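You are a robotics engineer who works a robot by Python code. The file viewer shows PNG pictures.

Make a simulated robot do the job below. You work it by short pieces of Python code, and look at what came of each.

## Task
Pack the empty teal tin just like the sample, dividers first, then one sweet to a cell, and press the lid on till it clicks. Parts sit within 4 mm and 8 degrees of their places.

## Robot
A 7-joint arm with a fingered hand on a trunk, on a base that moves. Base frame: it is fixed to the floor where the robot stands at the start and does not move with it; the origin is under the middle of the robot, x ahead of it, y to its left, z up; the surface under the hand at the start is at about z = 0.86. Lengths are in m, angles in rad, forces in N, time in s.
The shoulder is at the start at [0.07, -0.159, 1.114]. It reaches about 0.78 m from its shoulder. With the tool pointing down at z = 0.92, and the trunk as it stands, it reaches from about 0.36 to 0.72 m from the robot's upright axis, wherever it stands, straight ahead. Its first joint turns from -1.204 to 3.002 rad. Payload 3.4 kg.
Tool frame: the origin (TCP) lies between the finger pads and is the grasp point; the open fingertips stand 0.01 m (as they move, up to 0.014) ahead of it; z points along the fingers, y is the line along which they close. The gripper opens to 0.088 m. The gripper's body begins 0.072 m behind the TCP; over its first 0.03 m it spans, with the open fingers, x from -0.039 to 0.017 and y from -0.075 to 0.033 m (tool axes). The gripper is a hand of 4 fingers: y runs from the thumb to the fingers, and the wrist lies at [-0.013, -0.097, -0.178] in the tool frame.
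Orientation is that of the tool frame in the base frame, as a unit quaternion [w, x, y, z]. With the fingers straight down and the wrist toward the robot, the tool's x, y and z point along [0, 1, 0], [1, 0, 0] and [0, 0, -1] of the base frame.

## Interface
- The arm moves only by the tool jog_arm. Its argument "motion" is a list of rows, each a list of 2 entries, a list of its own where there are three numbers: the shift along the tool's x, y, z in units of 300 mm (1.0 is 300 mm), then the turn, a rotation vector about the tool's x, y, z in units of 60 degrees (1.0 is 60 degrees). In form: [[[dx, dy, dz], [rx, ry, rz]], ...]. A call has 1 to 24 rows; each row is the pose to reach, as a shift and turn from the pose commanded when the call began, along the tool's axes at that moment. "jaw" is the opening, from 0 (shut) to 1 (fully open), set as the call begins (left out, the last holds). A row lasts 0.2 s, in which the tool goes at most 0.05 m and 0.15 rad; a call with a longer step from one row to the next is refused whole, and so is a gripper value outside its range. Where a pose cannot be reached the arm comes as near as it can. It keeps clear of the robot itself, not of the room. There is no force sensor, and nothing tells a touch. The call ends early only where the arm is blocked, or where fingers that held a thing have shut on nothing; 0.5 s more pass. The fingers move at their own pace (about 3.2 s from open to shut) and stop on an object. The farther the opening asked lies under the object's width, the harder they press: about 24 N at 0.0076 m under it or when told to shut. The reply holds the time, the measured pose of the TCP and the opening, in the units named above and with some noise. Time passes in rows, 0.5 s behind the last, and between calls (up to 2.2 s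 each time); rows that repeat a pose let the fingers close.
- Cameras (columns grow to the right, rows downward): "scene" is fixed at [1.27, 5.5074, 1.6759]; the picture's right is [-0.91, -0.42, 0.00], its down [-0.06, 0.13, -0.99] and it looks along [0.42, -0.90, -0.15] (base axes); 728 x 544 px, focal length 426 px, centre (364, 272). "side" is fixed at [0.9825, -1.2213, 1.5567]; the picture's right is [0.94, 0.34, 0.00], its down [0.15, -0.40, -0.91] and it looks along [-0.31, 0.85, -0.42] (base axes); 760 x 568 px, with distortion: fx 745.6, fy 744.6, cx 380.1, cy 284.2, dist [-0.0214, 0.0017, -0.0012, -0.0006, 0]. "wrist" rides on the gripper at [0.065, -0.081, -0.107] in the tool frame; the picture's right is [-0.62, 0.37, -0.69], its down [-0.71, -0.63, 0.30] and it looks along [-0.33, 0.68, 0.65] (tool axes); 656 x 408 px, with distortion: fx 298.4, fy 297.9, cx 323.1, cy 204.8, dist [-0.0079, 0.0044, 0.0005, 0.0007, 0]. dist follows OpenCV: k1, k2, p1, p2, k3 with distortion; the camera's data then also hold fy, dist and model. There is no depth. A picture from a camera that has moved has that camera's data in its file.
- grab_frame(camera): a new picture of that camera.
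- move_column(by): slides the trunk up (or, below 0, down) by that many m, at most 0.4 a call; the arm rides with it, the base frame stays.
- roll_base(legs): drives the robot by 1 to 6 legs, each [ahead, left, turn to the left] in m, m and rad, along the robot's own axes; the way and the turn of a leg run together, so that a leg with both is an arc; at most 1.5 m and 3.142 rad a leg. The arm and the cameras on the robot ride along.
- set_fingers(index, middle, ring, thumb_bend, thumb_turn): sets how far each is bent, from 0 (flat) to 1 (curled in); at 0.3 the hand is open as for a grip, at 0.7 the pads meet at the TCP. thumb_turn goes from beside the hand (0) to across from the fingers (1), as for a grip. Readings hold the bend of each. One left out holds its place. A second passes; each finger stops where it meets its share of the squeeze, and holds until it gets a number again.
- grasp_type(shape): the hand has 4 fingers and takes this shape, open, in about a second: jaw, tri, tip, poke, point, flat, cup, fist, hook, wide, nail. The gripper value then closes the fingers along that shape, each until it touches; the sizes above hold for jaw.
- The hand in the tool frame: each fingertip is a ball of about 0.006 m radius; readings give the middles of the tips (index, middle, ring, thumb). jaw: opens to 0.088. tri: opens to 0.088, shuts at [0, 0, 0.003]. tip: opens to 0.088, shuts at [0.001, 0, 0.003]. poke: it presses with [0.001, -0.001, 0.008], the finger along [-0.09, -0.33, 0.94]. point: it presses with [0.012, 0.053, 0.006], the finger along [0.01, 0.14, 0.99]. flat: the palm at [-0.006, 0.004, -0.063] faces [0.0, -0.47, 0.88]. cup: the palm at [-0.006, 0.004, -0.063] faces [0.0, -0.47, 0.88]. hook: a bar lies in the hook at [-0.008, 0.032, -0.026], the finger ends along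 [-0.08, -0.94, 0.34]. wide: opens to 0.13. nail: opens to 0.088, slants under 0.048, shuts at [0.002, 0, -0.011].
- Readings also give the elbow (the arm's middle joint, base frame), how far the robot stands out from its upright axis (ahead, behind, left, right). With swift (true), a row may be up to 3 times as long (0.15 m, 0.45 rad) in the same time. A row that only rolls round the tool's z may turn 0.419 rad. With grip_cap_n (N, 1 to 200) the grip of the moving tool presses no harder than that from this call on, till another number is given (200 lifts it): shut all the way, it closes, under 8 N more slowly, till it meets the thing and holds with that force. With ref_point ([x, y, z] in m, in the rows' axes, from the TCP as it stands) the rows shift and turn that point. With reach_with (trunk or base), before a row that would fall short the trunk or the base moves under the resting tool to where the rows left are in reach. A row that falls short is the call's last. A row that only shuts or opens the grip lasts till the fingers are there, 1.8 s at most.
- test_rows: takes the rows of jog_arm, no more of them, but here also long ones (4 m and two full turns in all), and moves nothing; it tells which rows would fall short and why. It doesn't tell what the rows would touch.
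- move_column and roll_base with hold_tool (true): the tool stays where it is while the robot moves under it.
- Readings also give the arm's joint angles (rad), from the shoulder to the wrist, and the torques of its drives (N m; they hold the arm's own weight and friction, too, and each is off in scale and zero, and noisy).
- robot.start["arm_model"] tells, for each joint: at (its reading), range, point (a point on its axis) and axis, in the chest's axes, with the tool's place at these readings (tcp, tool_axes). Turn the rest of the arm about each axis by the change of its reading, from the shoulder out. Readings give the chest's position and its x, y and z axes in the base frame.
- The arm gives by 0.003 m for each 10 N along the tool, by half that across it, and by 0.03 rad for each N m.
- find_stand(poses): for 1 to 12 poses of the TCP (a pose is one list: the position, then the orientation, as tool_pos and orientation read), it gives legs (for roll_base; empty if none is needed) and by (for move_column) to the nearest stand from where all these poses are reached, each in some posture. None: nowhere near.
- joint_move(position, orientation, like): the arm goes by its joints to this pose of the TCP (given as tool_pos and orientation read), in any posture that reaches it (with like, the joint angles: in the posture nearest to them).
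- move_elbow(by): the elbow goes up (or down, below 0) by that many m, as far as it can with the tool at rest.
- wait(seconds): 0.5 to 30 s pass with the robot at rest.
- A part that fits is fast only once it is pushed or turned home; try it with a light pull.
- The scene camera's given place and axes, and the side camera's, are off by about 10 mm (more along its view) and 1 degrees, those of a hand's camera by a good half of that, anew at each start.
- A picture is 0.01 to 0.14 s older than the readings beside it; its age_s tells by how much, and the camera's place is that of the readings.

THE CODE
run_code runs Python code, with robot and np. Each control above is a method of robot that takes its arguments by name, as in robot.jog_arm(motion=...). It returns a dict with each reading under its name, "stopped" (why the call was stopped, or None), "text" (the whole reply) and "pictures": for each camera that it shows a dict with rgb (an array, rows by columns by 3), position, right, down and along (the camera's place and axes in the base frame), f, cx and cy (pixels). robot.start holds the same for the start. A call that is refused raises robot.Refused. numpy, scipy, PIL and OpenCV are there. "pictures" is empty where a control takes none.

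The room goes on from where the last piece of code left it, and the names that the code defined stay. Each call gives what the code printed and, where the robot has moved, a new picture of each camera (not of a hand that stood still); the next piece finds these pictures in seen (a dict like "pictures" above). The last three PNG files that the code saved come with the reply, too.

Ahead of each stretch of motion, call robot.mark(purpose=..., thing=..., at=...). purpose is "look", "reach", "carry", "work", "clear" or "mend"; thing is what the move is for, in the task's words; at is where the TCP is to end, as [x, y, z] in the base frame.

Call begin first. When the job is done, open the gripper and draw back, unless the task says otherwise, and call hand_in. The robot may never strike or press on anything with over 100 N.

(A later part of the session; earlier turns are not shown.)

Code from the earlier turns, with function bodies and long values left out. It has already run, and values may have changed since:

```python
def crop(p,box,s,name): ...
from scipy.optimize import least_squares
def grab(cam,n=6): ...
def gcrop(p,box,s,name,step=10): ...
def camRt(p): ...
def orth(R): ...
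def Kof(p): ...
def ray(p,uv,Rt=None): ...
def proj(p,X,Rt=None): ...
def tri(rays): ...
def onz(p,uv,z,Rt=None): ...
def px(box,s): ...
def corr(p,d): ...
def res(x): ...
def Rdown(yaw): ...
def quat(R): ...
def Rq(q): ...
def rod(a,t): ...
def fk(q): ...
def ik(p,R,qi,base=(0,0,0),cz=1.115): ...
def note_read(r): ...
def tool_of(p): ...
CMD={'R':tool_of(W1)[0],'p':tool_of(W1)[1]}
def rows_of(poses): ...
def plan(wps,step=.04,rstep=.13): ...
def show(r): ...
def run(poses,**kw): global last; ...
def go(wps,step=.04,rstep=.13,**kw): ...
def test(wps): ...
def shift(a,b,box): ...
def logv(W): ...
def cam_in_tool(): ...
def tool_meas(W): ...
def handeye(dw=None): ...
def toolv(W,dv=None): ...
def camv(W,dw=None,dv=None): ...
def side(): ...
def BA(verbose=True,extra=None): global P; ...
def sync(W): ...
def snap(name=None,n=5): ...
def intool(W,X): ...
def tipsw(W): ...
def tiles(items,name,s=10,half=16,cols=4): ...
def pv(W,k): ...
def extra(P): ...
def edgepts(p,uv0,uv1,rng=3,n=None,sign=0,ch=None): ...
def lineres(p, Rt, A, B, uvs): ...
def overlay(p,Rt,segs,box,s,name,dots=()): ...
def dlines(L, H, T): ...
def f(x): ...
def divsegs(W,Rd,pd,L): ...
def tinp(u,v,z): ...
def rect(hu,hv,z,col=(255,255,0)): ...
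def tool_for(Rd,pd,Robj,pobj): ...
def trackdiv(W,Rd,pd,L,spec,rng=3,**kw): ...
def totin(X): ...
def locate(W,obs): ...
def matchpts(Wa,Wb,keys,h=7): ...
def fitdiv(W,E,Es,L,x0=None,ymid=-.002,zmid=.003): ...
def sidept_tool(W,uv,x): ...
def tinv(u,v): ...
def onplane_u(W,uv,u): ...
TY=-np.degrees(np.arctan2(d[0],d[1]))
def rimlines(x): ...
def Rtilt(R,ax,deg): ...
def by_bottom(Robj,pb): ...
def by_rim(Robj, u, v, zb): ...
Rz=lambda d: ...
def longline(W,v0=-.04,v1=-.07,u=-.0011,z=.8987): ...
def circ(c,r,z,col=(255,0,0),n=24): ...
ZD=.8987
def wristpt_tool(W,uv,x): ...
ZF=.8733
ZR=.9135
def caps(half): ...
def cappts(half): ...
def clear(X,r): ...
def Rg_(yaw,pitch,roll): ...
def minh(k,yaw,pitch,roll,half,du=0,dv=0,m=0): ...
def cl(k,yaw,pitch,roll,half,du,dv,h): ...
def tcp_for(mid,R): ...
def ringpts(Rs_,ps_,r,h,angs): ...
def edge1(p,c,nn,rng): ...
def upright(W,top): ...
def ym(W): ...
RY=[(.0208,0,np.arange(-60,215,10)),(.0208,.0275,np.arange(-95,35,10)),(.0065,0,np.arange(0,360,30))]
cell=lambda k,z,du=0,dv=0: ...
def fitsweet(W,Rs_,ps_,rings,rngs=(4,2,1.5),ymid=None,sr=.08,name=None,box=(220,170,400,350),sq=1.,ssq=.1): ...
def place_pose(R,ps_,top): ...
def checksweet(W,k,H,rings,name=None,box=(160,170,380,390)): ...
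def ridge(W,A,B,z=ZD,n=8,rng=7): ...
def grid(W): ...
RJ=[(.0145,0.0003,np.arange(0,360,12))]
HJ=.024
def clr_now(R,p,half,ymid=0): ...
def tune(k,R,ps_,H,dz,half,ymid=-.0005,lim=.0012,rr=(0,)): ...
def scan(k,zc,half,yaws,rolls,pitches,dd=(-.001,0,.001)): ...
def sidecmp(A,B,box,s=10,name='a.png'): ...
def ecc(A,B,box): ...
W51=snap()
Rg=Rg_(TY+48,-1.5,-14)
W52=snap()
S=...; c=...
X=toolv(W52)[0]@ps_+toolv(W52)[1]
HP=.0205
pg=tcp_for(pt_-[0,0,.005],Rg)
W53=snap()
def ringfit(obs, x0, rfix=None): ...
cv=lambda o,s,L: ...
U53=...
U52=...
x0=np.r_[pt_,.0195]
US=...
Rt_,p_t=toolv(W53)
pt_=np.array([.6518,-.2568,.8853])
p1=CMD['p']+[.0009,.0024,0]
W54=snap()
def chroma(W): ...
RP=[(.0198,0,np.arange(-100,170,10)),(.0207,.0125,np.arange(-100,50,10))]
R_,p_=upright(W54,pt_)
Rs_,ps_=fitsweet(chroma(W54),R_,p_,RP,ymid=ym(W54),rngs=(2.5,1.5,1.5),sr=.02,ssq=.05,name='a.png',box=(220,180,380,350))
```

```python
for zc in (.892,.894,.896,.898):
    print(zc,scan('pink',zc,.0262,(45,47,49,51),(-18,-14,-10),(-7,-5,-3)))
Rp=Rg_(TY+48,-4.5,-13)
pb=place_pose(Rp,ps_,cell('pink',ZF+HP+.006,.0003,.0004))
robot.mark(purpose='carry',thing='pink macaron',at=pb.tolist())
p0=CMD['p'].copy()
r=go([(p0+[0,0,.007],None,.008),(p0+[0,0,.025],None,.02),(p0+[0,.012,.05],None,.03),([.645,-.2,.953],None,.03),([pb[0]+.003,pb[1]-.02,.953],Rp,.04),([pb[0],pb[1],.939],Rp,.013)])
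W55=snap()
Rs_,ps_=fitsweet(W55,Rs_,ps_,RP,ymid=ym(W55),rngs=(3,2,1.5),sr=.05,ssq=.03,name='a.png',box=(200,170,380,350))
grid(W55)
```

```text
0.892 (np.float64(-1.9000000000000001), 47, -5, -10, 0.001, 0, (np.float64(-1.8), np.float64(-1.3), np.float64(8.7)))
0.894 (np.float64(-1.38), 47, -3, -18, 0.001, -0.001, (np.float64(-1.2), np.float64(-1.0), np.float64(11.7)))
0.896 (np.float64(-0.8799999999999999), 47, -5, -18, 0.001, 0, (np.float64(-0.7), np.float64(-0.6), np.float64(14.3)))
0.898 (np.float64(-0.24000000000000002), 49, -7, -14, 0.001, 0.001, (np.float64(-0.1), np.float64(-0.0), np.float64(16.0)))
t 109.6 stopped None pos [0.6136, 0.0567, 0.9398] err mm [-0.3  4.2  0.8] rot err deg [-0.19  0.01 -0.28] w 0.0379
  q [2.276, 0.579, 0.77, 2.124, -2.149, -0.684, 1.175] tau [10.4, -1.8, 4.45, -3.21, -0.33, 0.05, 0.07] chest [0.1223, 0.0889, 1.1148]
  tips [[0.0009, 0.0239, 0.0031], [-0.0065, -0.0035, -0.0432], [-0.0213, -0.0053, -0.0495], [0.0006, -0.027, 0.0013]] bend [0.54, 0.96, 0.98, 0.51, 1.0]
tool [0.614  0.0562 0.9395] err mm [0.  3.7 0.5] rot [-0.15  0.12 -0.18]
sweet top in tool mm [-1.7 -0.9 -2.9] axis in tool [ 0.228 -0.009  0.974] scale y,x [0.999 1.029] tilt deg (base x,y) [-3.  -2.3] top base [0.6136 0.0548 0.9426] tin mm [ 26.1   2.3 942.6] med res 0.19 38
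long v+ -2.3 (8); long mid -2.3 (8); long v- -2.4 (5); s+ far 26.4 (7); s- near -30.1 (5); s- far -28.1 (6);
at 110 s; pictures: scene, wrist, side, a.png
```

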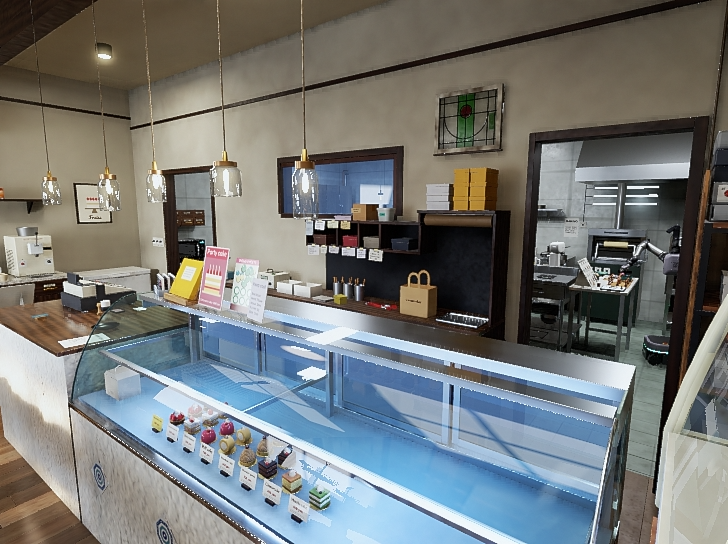

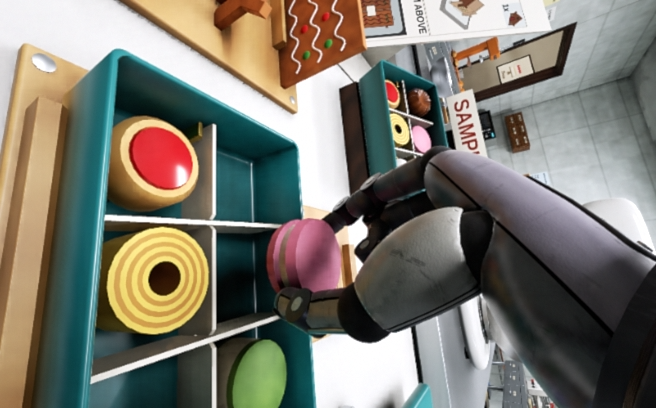

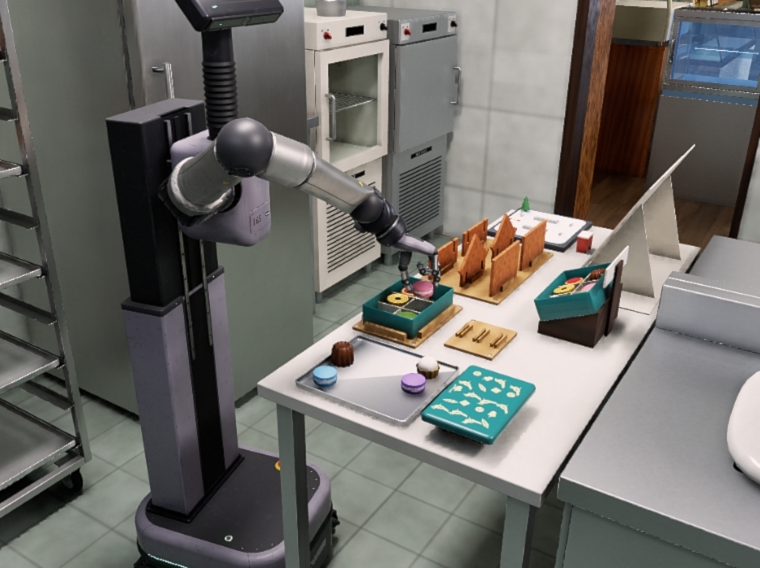

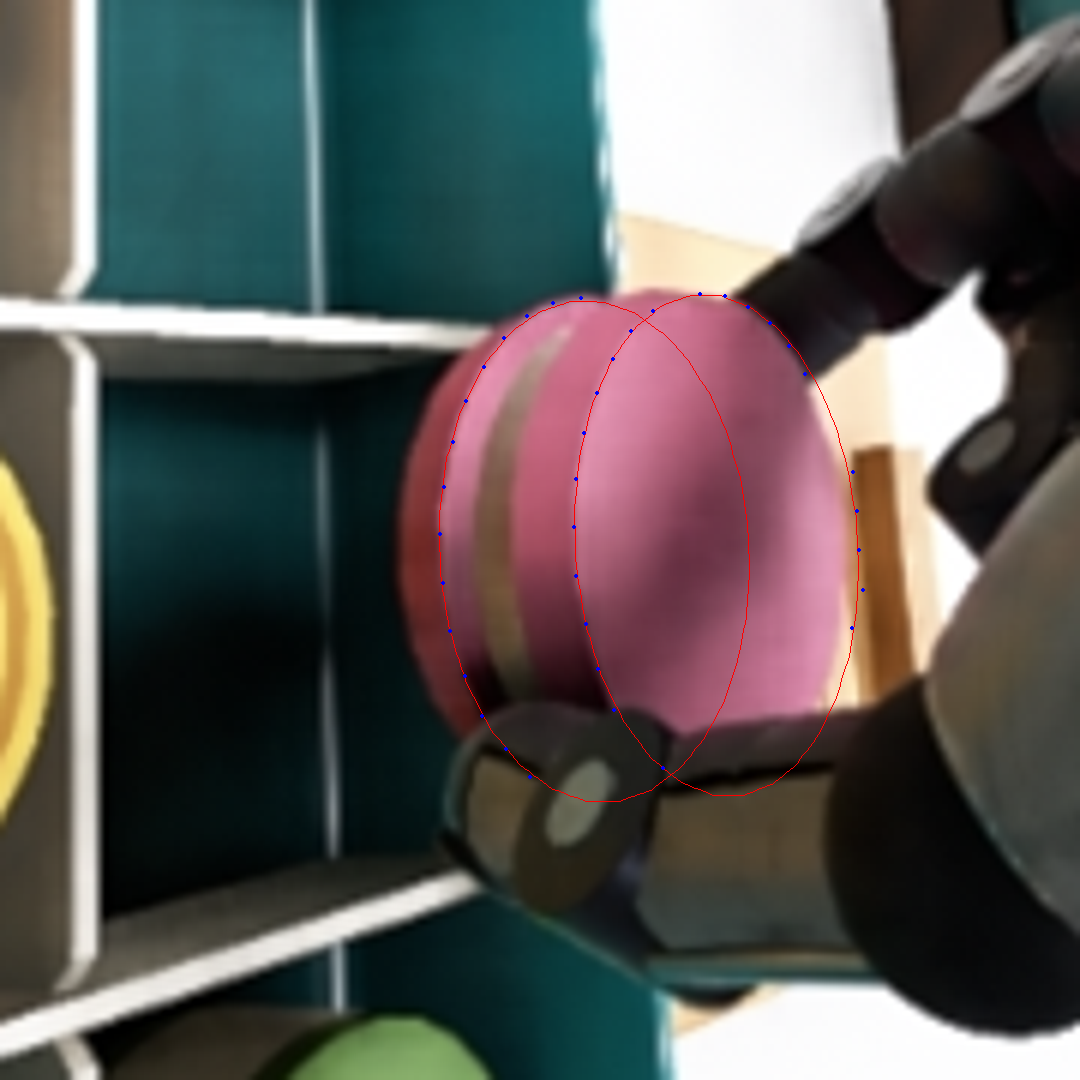

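```python
U0,V0=-.0015,-.0016
ps_=np.array([-.0012,-.0009,-.0024])
pb=tcp_for(cell('pink',.896,.0008,.0006),Rp)
r=go([(pb+[0,0,.024],None,.01),(pb+[0,0,.008],None,.006)])
W56=snap()
Rs_,ps_=fitsweet(chroma(W56),Rs_,ps_,RP[:1],ymid=ym(W56),rngs=(2,1.5),sr=.02,ssq=.02)
grid(W56)
def tinsegs(): return [(tinp(U0,V0-.082,ZD),tinp(U0,V0+.082,ZD)),(tinp(U0-.053,V0-.0277,ZD),tinp(U0+.053,V0-.0277,ZD)),(tinp(U0-.053,V0+.0277,ZD),tinp(U0+.053,V0+.0277,ZD))]+[(a+tinv(U0,V0),b+tinv(U0,V0),c) for a,b,c in rect(.0543,.082,ZR)+rect(.0572,.0848,ZR)]
overlay(W56,camv(W56),tinsegs(),(160,100,420,380),4,'a.png')
print(clr_now(*toolv(W56),.0255,-.001),clr_now(toolv(W56)[0],toolv(W56)[1]-[0,0,.008],.0255,-.001))
```

```text
t 111.0 stopped None pos [0.6131, 0.053, 0.9072] err mm [-0.1  1.2  0.3] rot err deg [-0.09 -0.04 -0.27] w 0.0379
  q [2.176, 0.588, 0.761, 2.122, -2.299, -0.698, 1.258] tau [10.47, -0.79, 4.37, -2.56, -0.32, 0.01, 0.05] chest [0.1223, 0.0886, 1.1148]
  tips [[0.0009, 0.0239, 0.0031], [-0.0065, -0.0035, -0.0432], [-0.0213, -0.0053, -0.0495], [0.0006, -0.027, 0.0013]] bend [0.54, 0.96, 0.98, 0.51, 1.0]
tool [0.6135 0.0531 0.908 ] err mm [0.3 1.3 1. ] rot [-0.12  0.02 -0.21]
sweet top in tool mm [-0.8 -1.1 -3.6] axis in tool [ 0.229 -0.005  0.973] scale y,x [1.01  1.007] tilt deg (base x,y) [-3.3 -2.5] top base [0.6123 0.0523 0.9115] tin mm [ 25.4  -0.4 911.5] med res 0.18 24
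long v+ -1.9 (8); long mid -1.7 (6); long v- -1.8 (4); s+ far 26.8 (6); s- near -29.8 (5); 
[ 1.3  2.8 21.1] [-0.7  0.3 14. ]
at 111 s; pictures: scene, wrist, side, a.png
```

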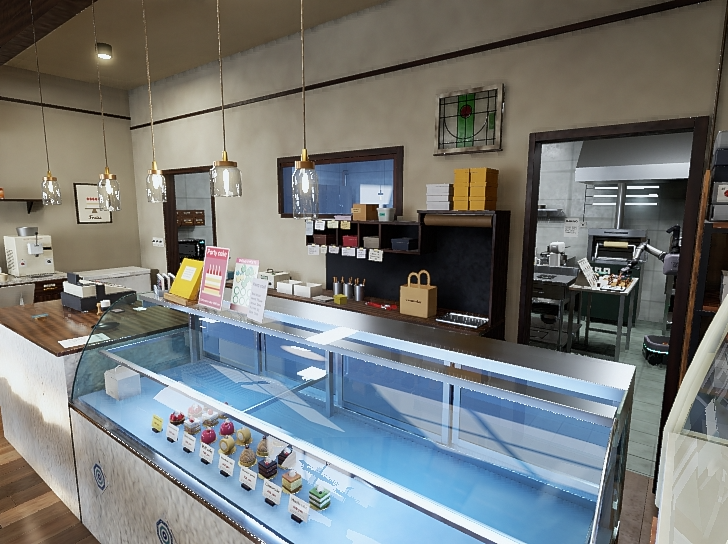

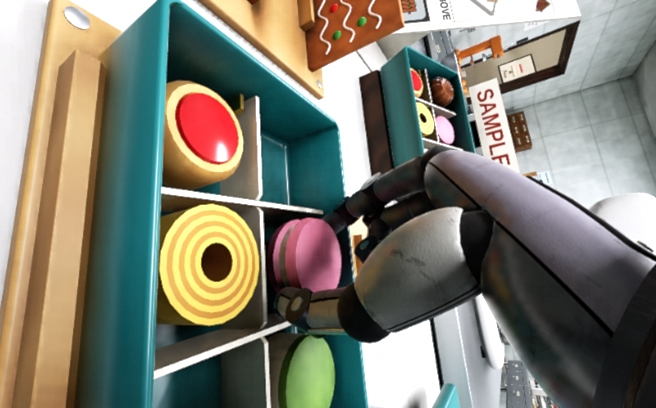

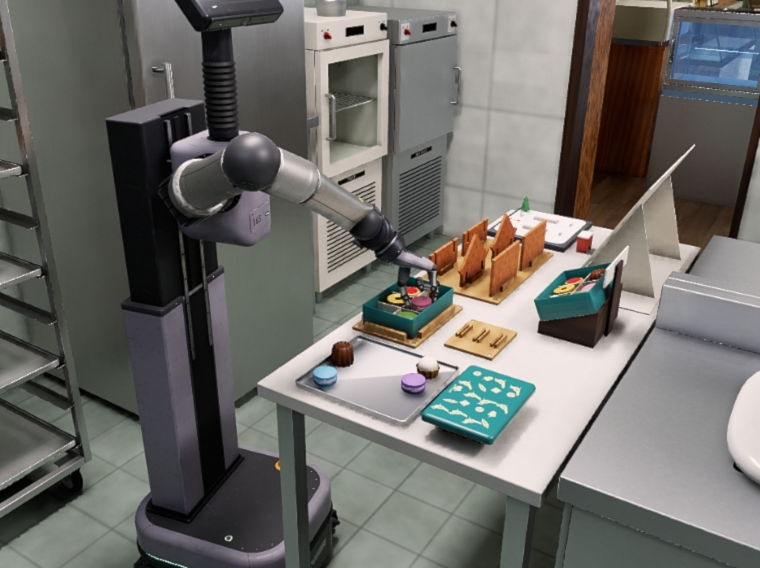

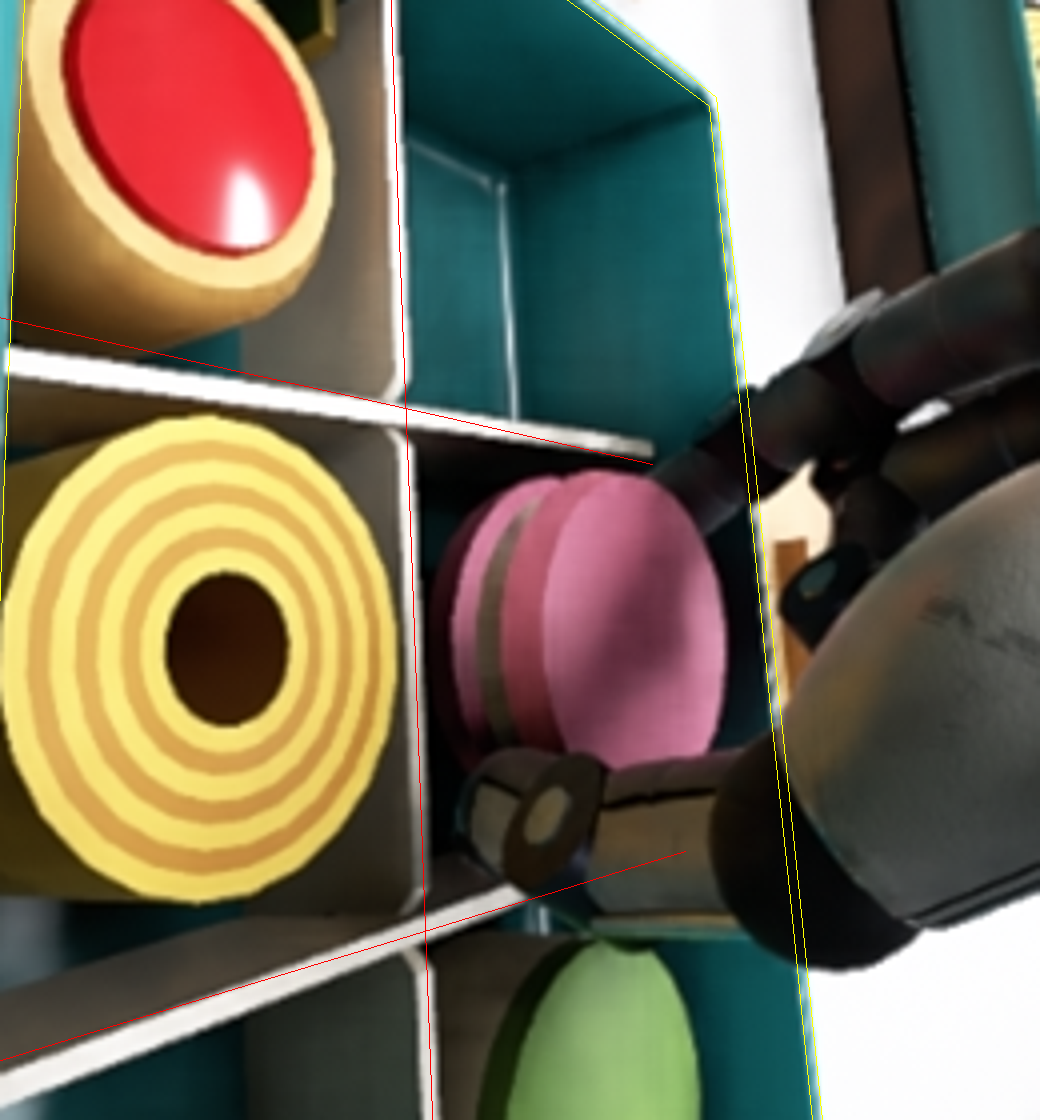

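```python
r=go([(CMD['p']+tinv(-.0003,-.0002)+[0,0,-.009],None,.0045)])
robot.mark(purpose='clear',thing='pink macaron',at=(CMD['p']+[0,0,.04]).tolist())
p0=CMD['p'].copy()
r=run([(p0+[0,0,.0005],Rp),(p0+[0,0,.001],Rp),(p0+[0,0,.002],Rp),(p0+[0,0,.003],Rp)],jaw=.475)
W57=snap()
if r['stopped']: sync(W57)
checksweet(chroma(W57),'pink',HP+.0008,RP[:1],name='a.png',box=(200,170,380,350)); grid(W57)
```

```text
t 112.0 stopped None pos [0.6128, 0.0533, 0.8964] err mm [-0.1  1.6 -1.5] rot err deg [-0.1  -0.02 -0.12] w 0.0385
  q [2.147, 0.59, 0.761, 2.121, -2.34, -0.705, 1.279] tau [10.12, -0.78, 4.1, -2.25, -0.2, 0.09, 0.08] chest [0.1223, 0.0886, 1.1148]
  tips [[0.0009, 0.0239, 0.0031], [-0.0065, -0.0035, -0.0432], [-0.0213, -0.0053, -0.0495], [0.0005, -0.0268, 0.0014]] bend [0.54, 0.96, 0.98, 0.51, 1.0]
t 113.4 stopped None pos [0.6124, 0.0515, 0.9006] err mm [-0.5 -0.2 -0.3] rot err deg [-0.1  -0.02 -0.12] w 0.041
  q [2.157, 0.593, 0.759, 2.124, -2.33, -0.702, 1.272] tau [11.02, -1.35, 4.15, -2.45, -0.31, -0.01, 0.04] chest [0.1222, 0.0886, 1.1148]
  tips [[0.0002, 0.0258, 0.0035], [-0.0062, -0.003, -0.0401], [-0.0208, -0.0058, -0.0476], [0.0001, -0.0266, 0.0025]] bend [0.51, 0.93, 0.95, 0.5, 1.0]
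tool [0.6122 0.052  0.9008] err mm [-0.7  0.3 -0.1] rot [-0.18  0.06 -0.1 ]
sweet top in tool mm [ 2.6 -0.2  4.3] axis in tool [ 0.225 -0.054  0.973] scale y,x [1.003 1.014] tilt deg (base x,y) [-1.1 -0.6] top base [0.6114 0.0534 0.8961] tin mm [ 24.3   0.5 896.1] med res 0.2 26
pink off its place (u,v) mm [0.2 2.2]
long v+ -3.3 (8); long mid -3.1 (6); long v- -3.0 (4); s+ far 26.8 (5);
at 113 s; pictures: scene, wrist, side, a.png
```

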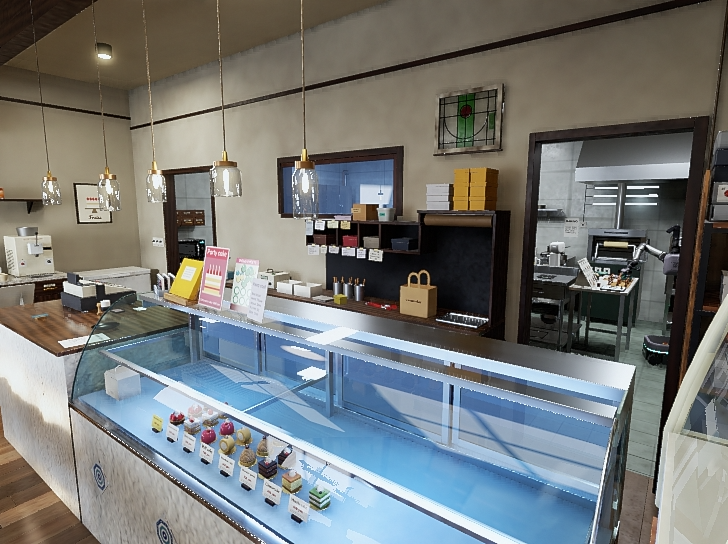

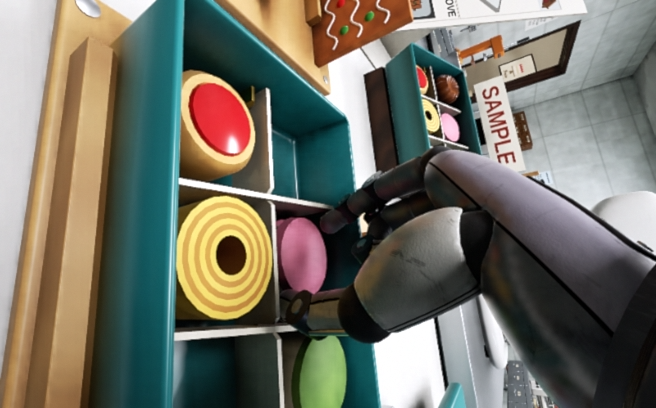

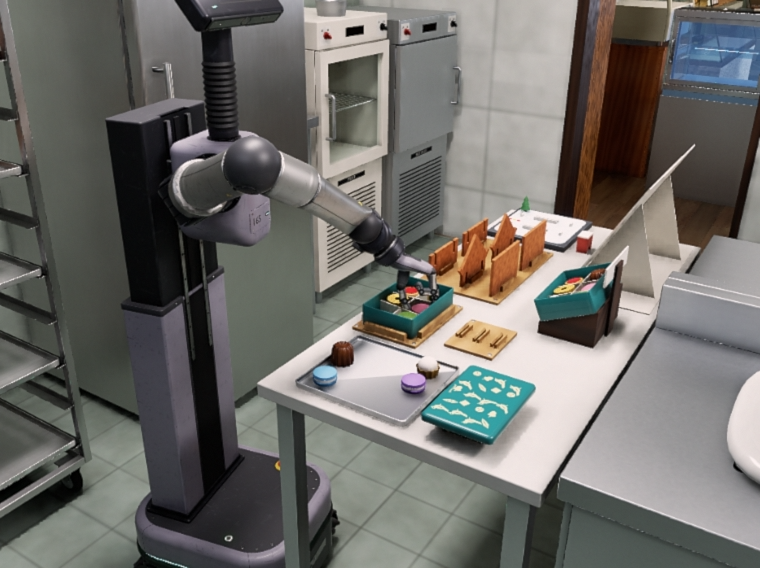

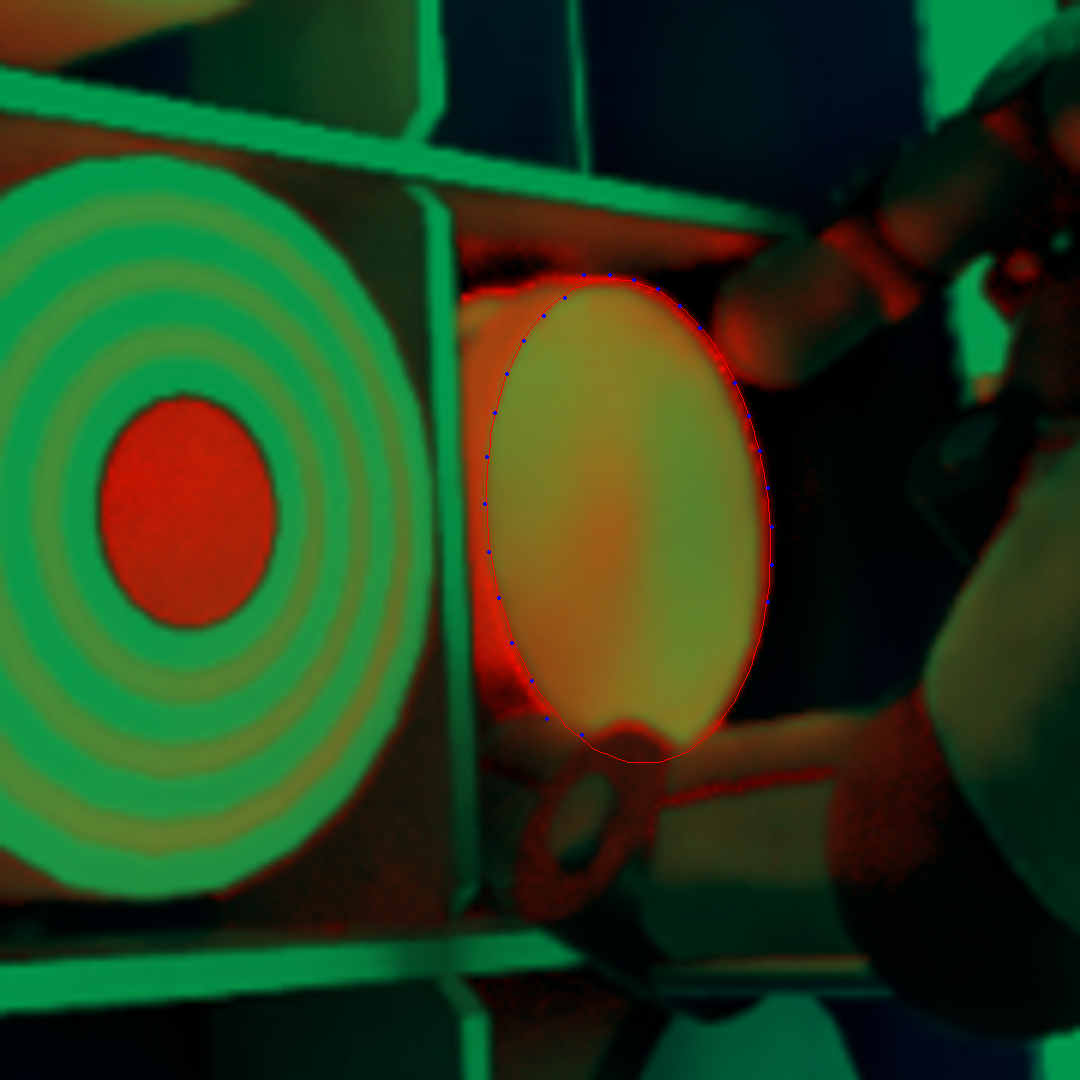

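```python
overlay(W57,camv(W57),tinsegs(),(150,150,400,400),4,'a.png')
for uv in [(176,335),(200,333.5),(240,331),(288,328.5)]: print(np.round(totin(onz(W57,uv,ZD,camv(W57)))*1000,1))
checksweet(W57,'yellow',.0275,[RY[0],RY[2]]); checksweet(W56,'yellow',.0275,[RY[0],RY[2]]);checksweet(W55,'yellow',.0275,[RY[0],RY[2]]); checksweet(W55,'jam',HJ,RJ)
```

```text
[-46.6 -22.6 898.7]
[-38.9 -23.8 898.7]
[-23.  -26.1 898.7]
[  3.2 -30.1 898.7]
sweet top in tool mm [ 38.5 -35.5 -12.1] axis in tool [ 0.227 -0.075  0.971] scale y,x [1.    1.001] tilt deg (base x,y) [-0. -0.] top base [0.5599 0.0642 0.9011] tin mm [-28.4  -0.2 901.1] med res 0.17 39
yellow off its place (u,v) mm [1.1 1.4]
sweet top in tool mm [ 39.3 -37.8  -5.6] axis in tool [ 0.228 -0.078  0.971] scale y,x [1.001 1.001] tilt deg (base x,y) [ 0.1 -0.1] top base [0.5601 0.0638 0.9016] tin mm [-28.1  -0.6 901.6] med res 0.2 40
yellow off its place (u,v) mm [1.7 1.1]
sweet top in tool mm [ 44.  -42.8  25.8] axis in tool [ 0.226 -0.076  0.971] scale y,x [1.001 1.001] tilt deg (base x,y) [ 0.1 -0. ] top base [0.5599 0.0634 0.9014] tin mm [-28.2  -1.  901.4] med res 0.21 40
yellow off its place (u,v) mm [1.4 0.6]
sweet top in tool mm [80.4 -4.4 24. ] axis in tool [ 0.224 -0.072  0.972] scale y,x [1.004 0.995] tilt deg (base x,y) [-0.2 -0. ] top base [0.5709 0.115  0.8977] tin mm [-28.7  51.8 897.7] med res 0.22 30
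jam off its place (u,v) mm [ 0.7 -1.7]
at 113 s; pictures: a.png
```

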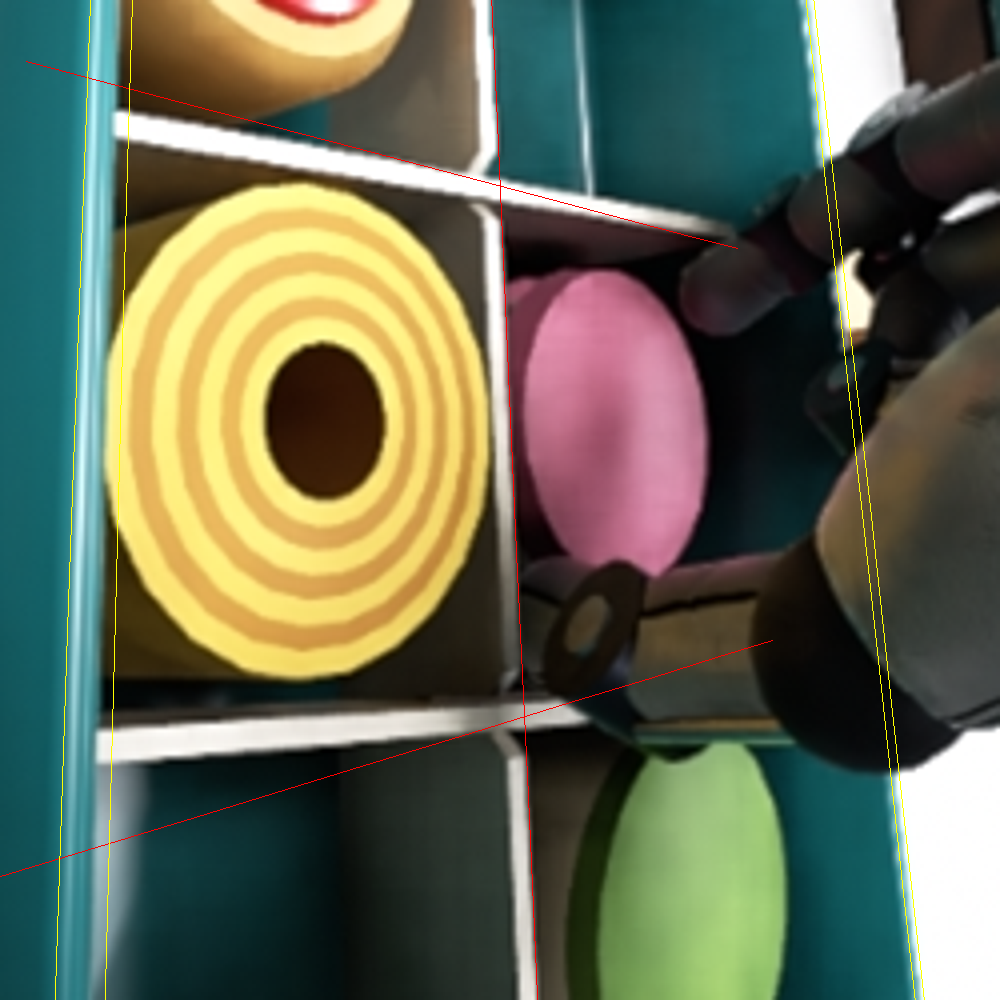

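```python
TH=np.array([0,-.0265,.0027])
def thumb_at(u,v,z,R=None): 
    R=Rp if R is None else R
    return tinp(u,v,z)-R@TH
pa=thumb_at(.044,-.0395,.9075)
print(clr_now(Rp,pa,.026),clr_now(Rp,thumb_at(.044,-.0347,.9018),.026))
robot.mark(purpose='mend',thing='short divider',at=thumb_at(.044,-.0347,.9018).tolist())
p0=CMD['p'].copy()
r=go([(p0+[0,0,.004],None,.004),(p0+[0,0,.014],None,.01),(p0+tinv(.001,0)+[0,0,.028],None,.015),((p0+pa)/2*[1,1,0]+[0,0,.934],None,.02),([pa[0],pa[1],.927],None,.02),(pa,None,.006)],jaw=.44)
W58=snap()
if r['stopped']: sync(W58)
def divs(W,rng=16):
    o={}
    for nm,s in (('s+',1),('s-',-1)):
        X=np.vstack([ridge(W,tinp(U0+a,V0+s*.0277,ZD),tinp(U0+b,V0+s*.0277,ZD),n=10,rng=rng).reshape(-1,3) for a,b in ((-.045,-.006),(.006,.05))])
        best=None
        for i in range(len(X)):
            for j in range(i):
                if abs(X[i,0]-X[j,0])<.01: continue
                c_=np.polyfit(X[[i,j],0],X[[i,j],1],1); m=np.abs(np.polyval(c_,X[:,0])-X[:,1])<.0003
                if best is None or m.sum()>best.sum(): best=m
        if best is not None and best.sum()>3:
            c_=np.polyfit(X[best,0]-U0,X[best,1],1); print(nm,'angle %.1f deg, v at crossing %.1f mm (%d pts, u %.0f..%.0f)'%(np.degrees(np.arctan(c_[0])),c_[1]*1000,best.sum(),X[best,0].min()*1000,X[best,0].max()*1000)); o[nm]=c_
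    return o
grid(W58); divs(W58)
Rt_,p_t=toolv(W58); th=Rt_@np.array(W58['read']['fingertips'][3])+p_t; print('thumb',np.round(totin(th)*1000,1))
overlay(W58,camv(W58),tinsegs()+[(th,th-[0,0,.009],(0,255,255))],(130,190,370,400),5,'a.png')
```

```text
[17.4  2.1 21.5] [17.4 -1.3 15.9]
t 115.7 stopped None pos [0.6437, 0.0245, 0.912] err mm [ 0.7 -1.3 -0.2] rot err deg [-0.09 -0.04 -0.27] w 0.0387
  q [2.204, 0.621, 0.702, 2.023, -2.213, -0.585, 1.114] tau [10.67, -1.27, 4.65, -2.88, -0.24, 0.03, 0.04] chest [0.1223, 0.0885, 1.1148]
  tips [[0.0006, 0.0248, 0.0028], [-0.0062, -0.003, -0.0401], [-0.0213, -0.0055, -0.0462], [-0.0003, -0.0261, 0.0022]] bend [0.52, 0.93, 0.95, 0.52, 1.0]
tool [0.6439 0.0243 0.9122] err mm [ 0.9 -1.5  0. ] rot [-0.15  0.02 -0.14]
long v+ -2.1 (8); long mid -2.1 (8); long v- -2.0 (6); s+ far 26.6 (8); 
s+ angle 3.3 deg, v at crossing 24.8 mm (18 pts, u -38..49)
s- angle -8.0 deg, v at crossing -29.8 mm (11 pts, u -25..29)
thumb [ 45.5 -40.6 908.1]
at 116 s; pictures: scene, wrist, side, a.png
```

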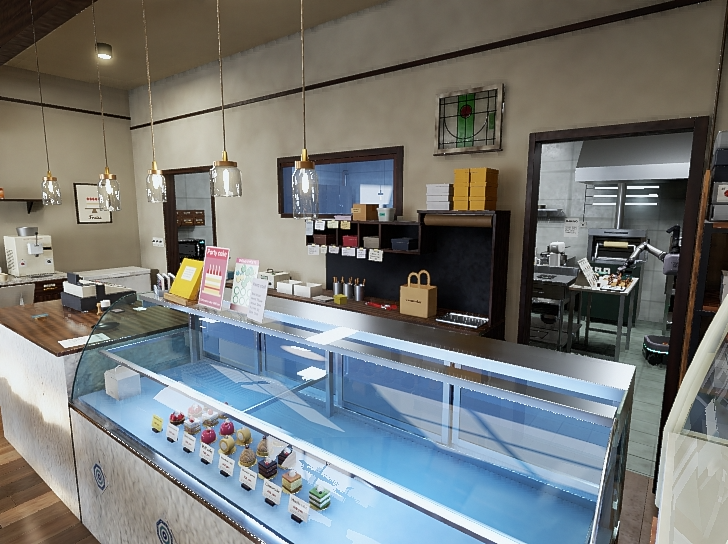

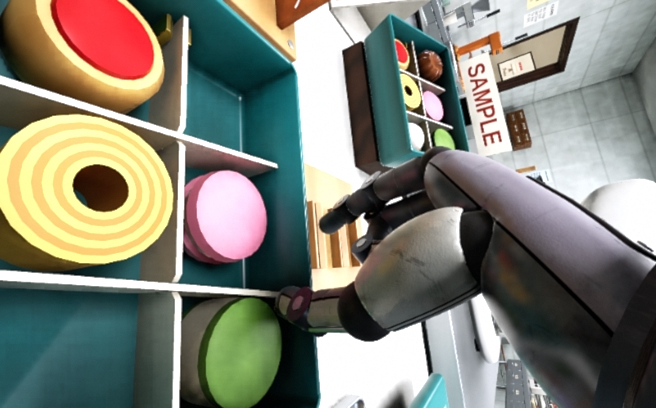

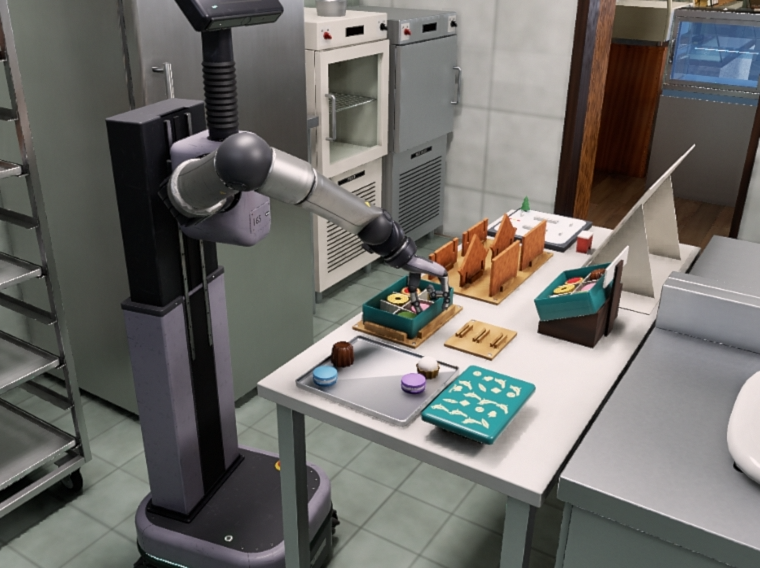

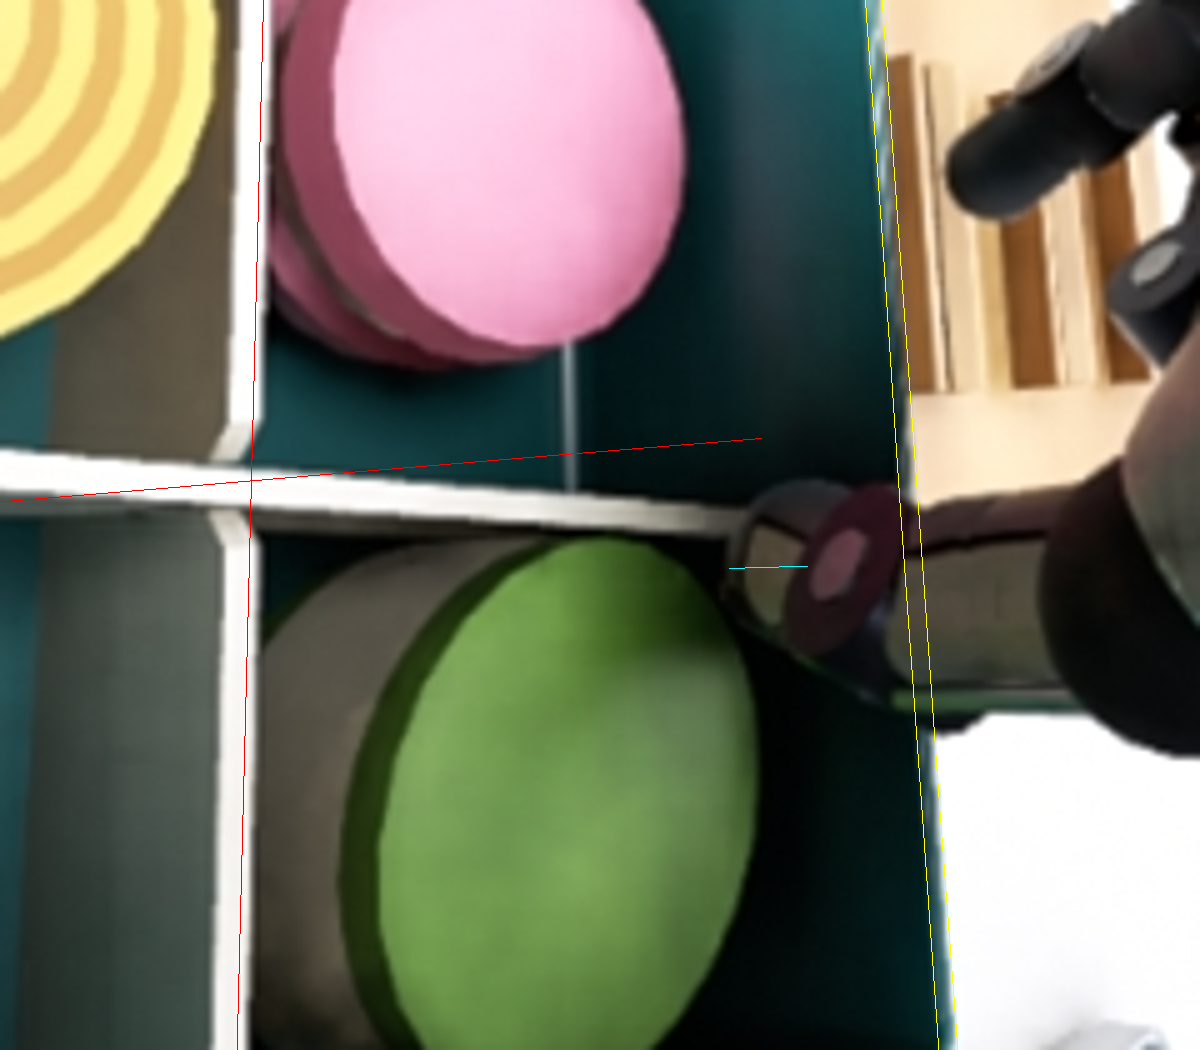

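```python
checksweet(W58,'pink',HP+.0008,[(.0198,0,np.arange(0,360,12))]); checksweet(W58,'green',.026,[(.02,0,np.arange(0,360,12))])
p0=CMD['p'].copy()
r=run([(p0+tinv(-.0007,dv_)+[0,0,z_-.9081],Rp) for dv_,z_ in ((.0007,.9048),(.002,.9034),(.0035,.9025),(.005,.9021),(.006,.902))])
W59=snap()
if r['stopped']: sync(W59)
divs(W59); grid(W59)
Rt_,p_t=toolv(W59); th=Rt_@np.array(W59['read']['fingertips'][3])+p_t; print('thumb',np.round(totin(th)*1000,1))
checksweet(W59,'pink',HP+.0008,[(.0198,0,np.arange(0,360,12))]); checksweet(W59,'green',.026,[(.02,0,np.arange(0,360,12))])
```

```text
sweet top in tool mm [42.7 -9.8  7.4] axis in tool [ 0.226 -0.078  0.971] scale y,x [0.998 0.997] tilt deg (base x,y) [0.  0.1] top base [0.6139 0.052  0.8946] tin mm [ 27.   -0.3 894.6] med res 0.06 30
pink off its place (u,v) mm [0.8 1.2]
sweet top in tool mm [  3.6 -50.1   8.4] axis in tool [ 0.226 -0.078  0.971] scale y,x [0.997 0.999] tilt deg (base x,y) [0.1 0. ] top base [ 0.6028 -0.0028  0.8994] tin mm [ 28.  -56.3 899.4] med res 0.11 27
green off its place (u,v) mm [1.9 0.6]
t 117.2 stopped None pos [0.6443, 0.0313, 0.9065] err mm [ 0.7 -0.5  0.4] rot err deg [-0.14  0.13 -0.23] w 0.039
  q [2.176, 0.602, 0.717, 2.012, -2.234, -0.597, 1.14] tau [9.92, -2.57, 3.8, -2.11, 0.18, 0.29, 0.09] chest [0.122, 0.0872, 1.1149]
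  tips [[0.0006, 0.0248, 0.0028], [-0.0062, -0.003, -0.0401], [-0.0213, -0.0055, -0.0462], [-0.0014, -0.0273, 0.0027]] bend [0.52, 0.93, 0.95, 0.53, 1.0]
tool [0.644  0.0311 0.907 ] err mm [ 0.4 -0.6  0.9] rot [-0.2   0.06 -0.17]
s+ angle 3.3 deg, v at crossing 27.9 mm (20 pts, u -47..51)
s- angle -7.4 deg, v at crossing -26.6 mm (7 pts, u -8..29)
long v+ -0.4 (8); long mid -0.7 (8); long v- -0.9 (5); s+ near 26.8 (7); s+ far 29.0 (4); s- far -29.0 (4); 
thumb [ 44.2 -35.5 902.7]
sweet top in tool mm [ 36.5 -13.    3.3] axis in tool [ 0.227 -0.077  0.971] scale y,x [0.999 0.998] tilt deg (base x,y) [0.1 0. ] top base [0.6141 0.0526 0.8946] tin mm [ 27.    0.3 894.6] med res 0.03 30
pink off its place (u,v) mm [0.8 1.9]
sweet top in tool mm [ -2.7 -54.5   3.9] axis in tool [ 0.227 -0.077  0.971] scale y,x [1.    0.997] tilt deg (base x,y) [0.1 0. ] top base [ 0.6019 -0.0029  0.8997] tin mm [ 27.2 -56.6 899.7] med res 0.06 22
green off its place (u,v) mm [1.4 0.1]
at 117 s; pictures: scene, wrist, side
```

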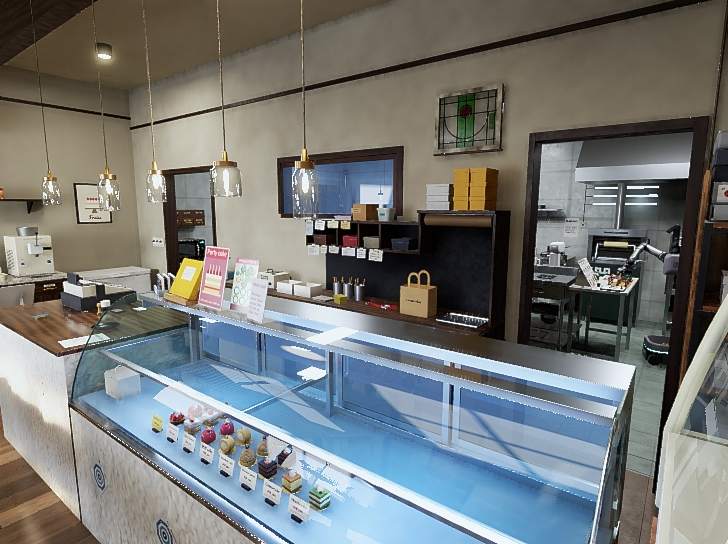

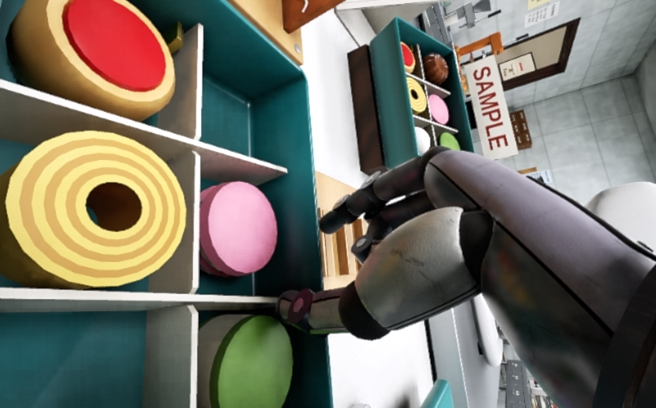

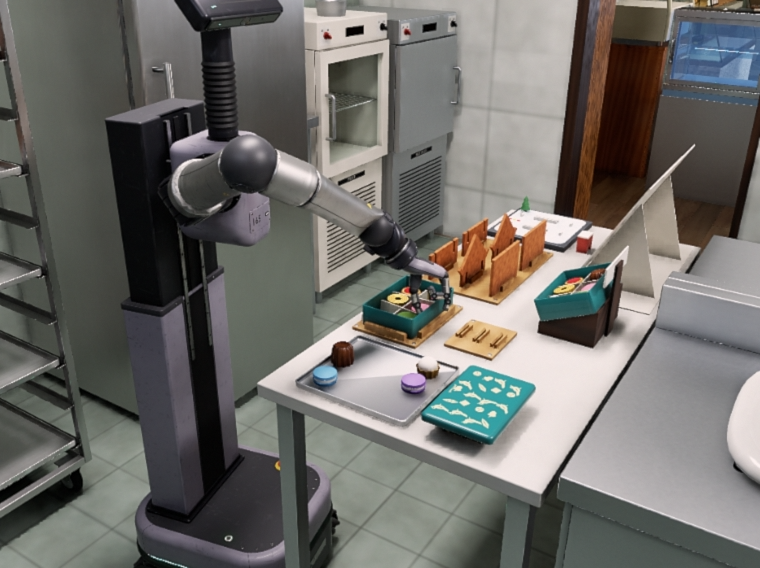

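```python
def bright(W,g=.6):
    q=dict(W); q['rgb']=np.clip((W['rgb']/255.)**g*255,0,255).astype(np.uint8); return q
def divsegs(W,ul):
    o=divs(W); sg=[]
    for k,c_ in o.items():
        A=[tinp(U0+u,np.polyval(c_,u),0) for u in (-.053,ul-U0,.053)]
        sg+=[(A[0]+[0,0,z],A[2]+[0,0,z]) for z in (ZF,ZD)]+[(a+[0,0,ZF],a+[0,0,ZD]) for a in A]
    return sg+[(a+tinv(U0,V0),b+tinv(U0,V0),c) for a,b,c in rect(.0543,.082,ZR)+rect(.0572,.0848,ZR)]
overlay(bright(W58),camv(W58),divsegs(W58,-.003),(0,0,340,408),3,'a.png')
overlay(bright(W59),camv(W59),divsegs(W59,-.0016),(0,0,340,408),3,'b.png')
for q in (W55,W57,W58,W59): print(ecc(W51['side'],q['side'],(406,319,420,328)),ecc(W51['side'],q['side'],(447,282,458,292)),ecc(W52['side'],q['side'],(398,268,414,277)))
```

```text
s+ angle 3.3 deg, v at crossing 24.8 mm (18 pts, u -38..49)
s- angle -8.0 deg, v at crossing -29.8 mm (11 pts, u -25..29)
s+ angle 3.3 deg, v at crossing 27.9 mm (20 pts, u -47..51)
s- angle -7.4 deg, v at crossing -26.6 mm (7 pts, u -8..29)
Traceback (most recent call last):
  File "code92", line 11, in <module>
    for q in (W55,W57,W58,W59): print(ecc(W51['side'],q['side'],(406,319,420,328)),ecc(W51['side'],q['side'],(447,282,458,292)),ecc(W52['side'],q['side'],(398,268,414,277)))
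                                                                                                                                ~~~^^^^^^^^^^^^^^^^^^^^^^^^^^^^^^^^^^^^^^^^^
  File "code77", line 7, in ecc
    M=np.array([[1,0,box[0]],[0,1,box[1]]],np.float32); cc,M=cv2.findTransformECC(a[box[1]:box[3],box[0]:box[2]],b,M,cv2.MOTION_TRANSLATION,(3,100,1e-6),None,1); return np.round(M[:,2]-box[:2],2),round(cc,3)
                                                             ~~~~~~~~~~~~~~~~~~~~^^^^^^^^^^^^^^^^^^^^^^^^^^^^^^^^^^^^^^^^^^^^^^^^^^^^^^^^^^^^^^^^^^^^^^^^^^^^^^^
cv2.error: OpenCV(4.12.0) /io/opencv/modules/video/src/ecc.cpp:589: error: (-7:Iterations do not converge) The algorithm stopped before its convergence. The correlation is going to be minimized. Images may be uncorrelated or non-overlapped in function 'findTransformECC'
at 117 s; pictures: a.png, b.png
```

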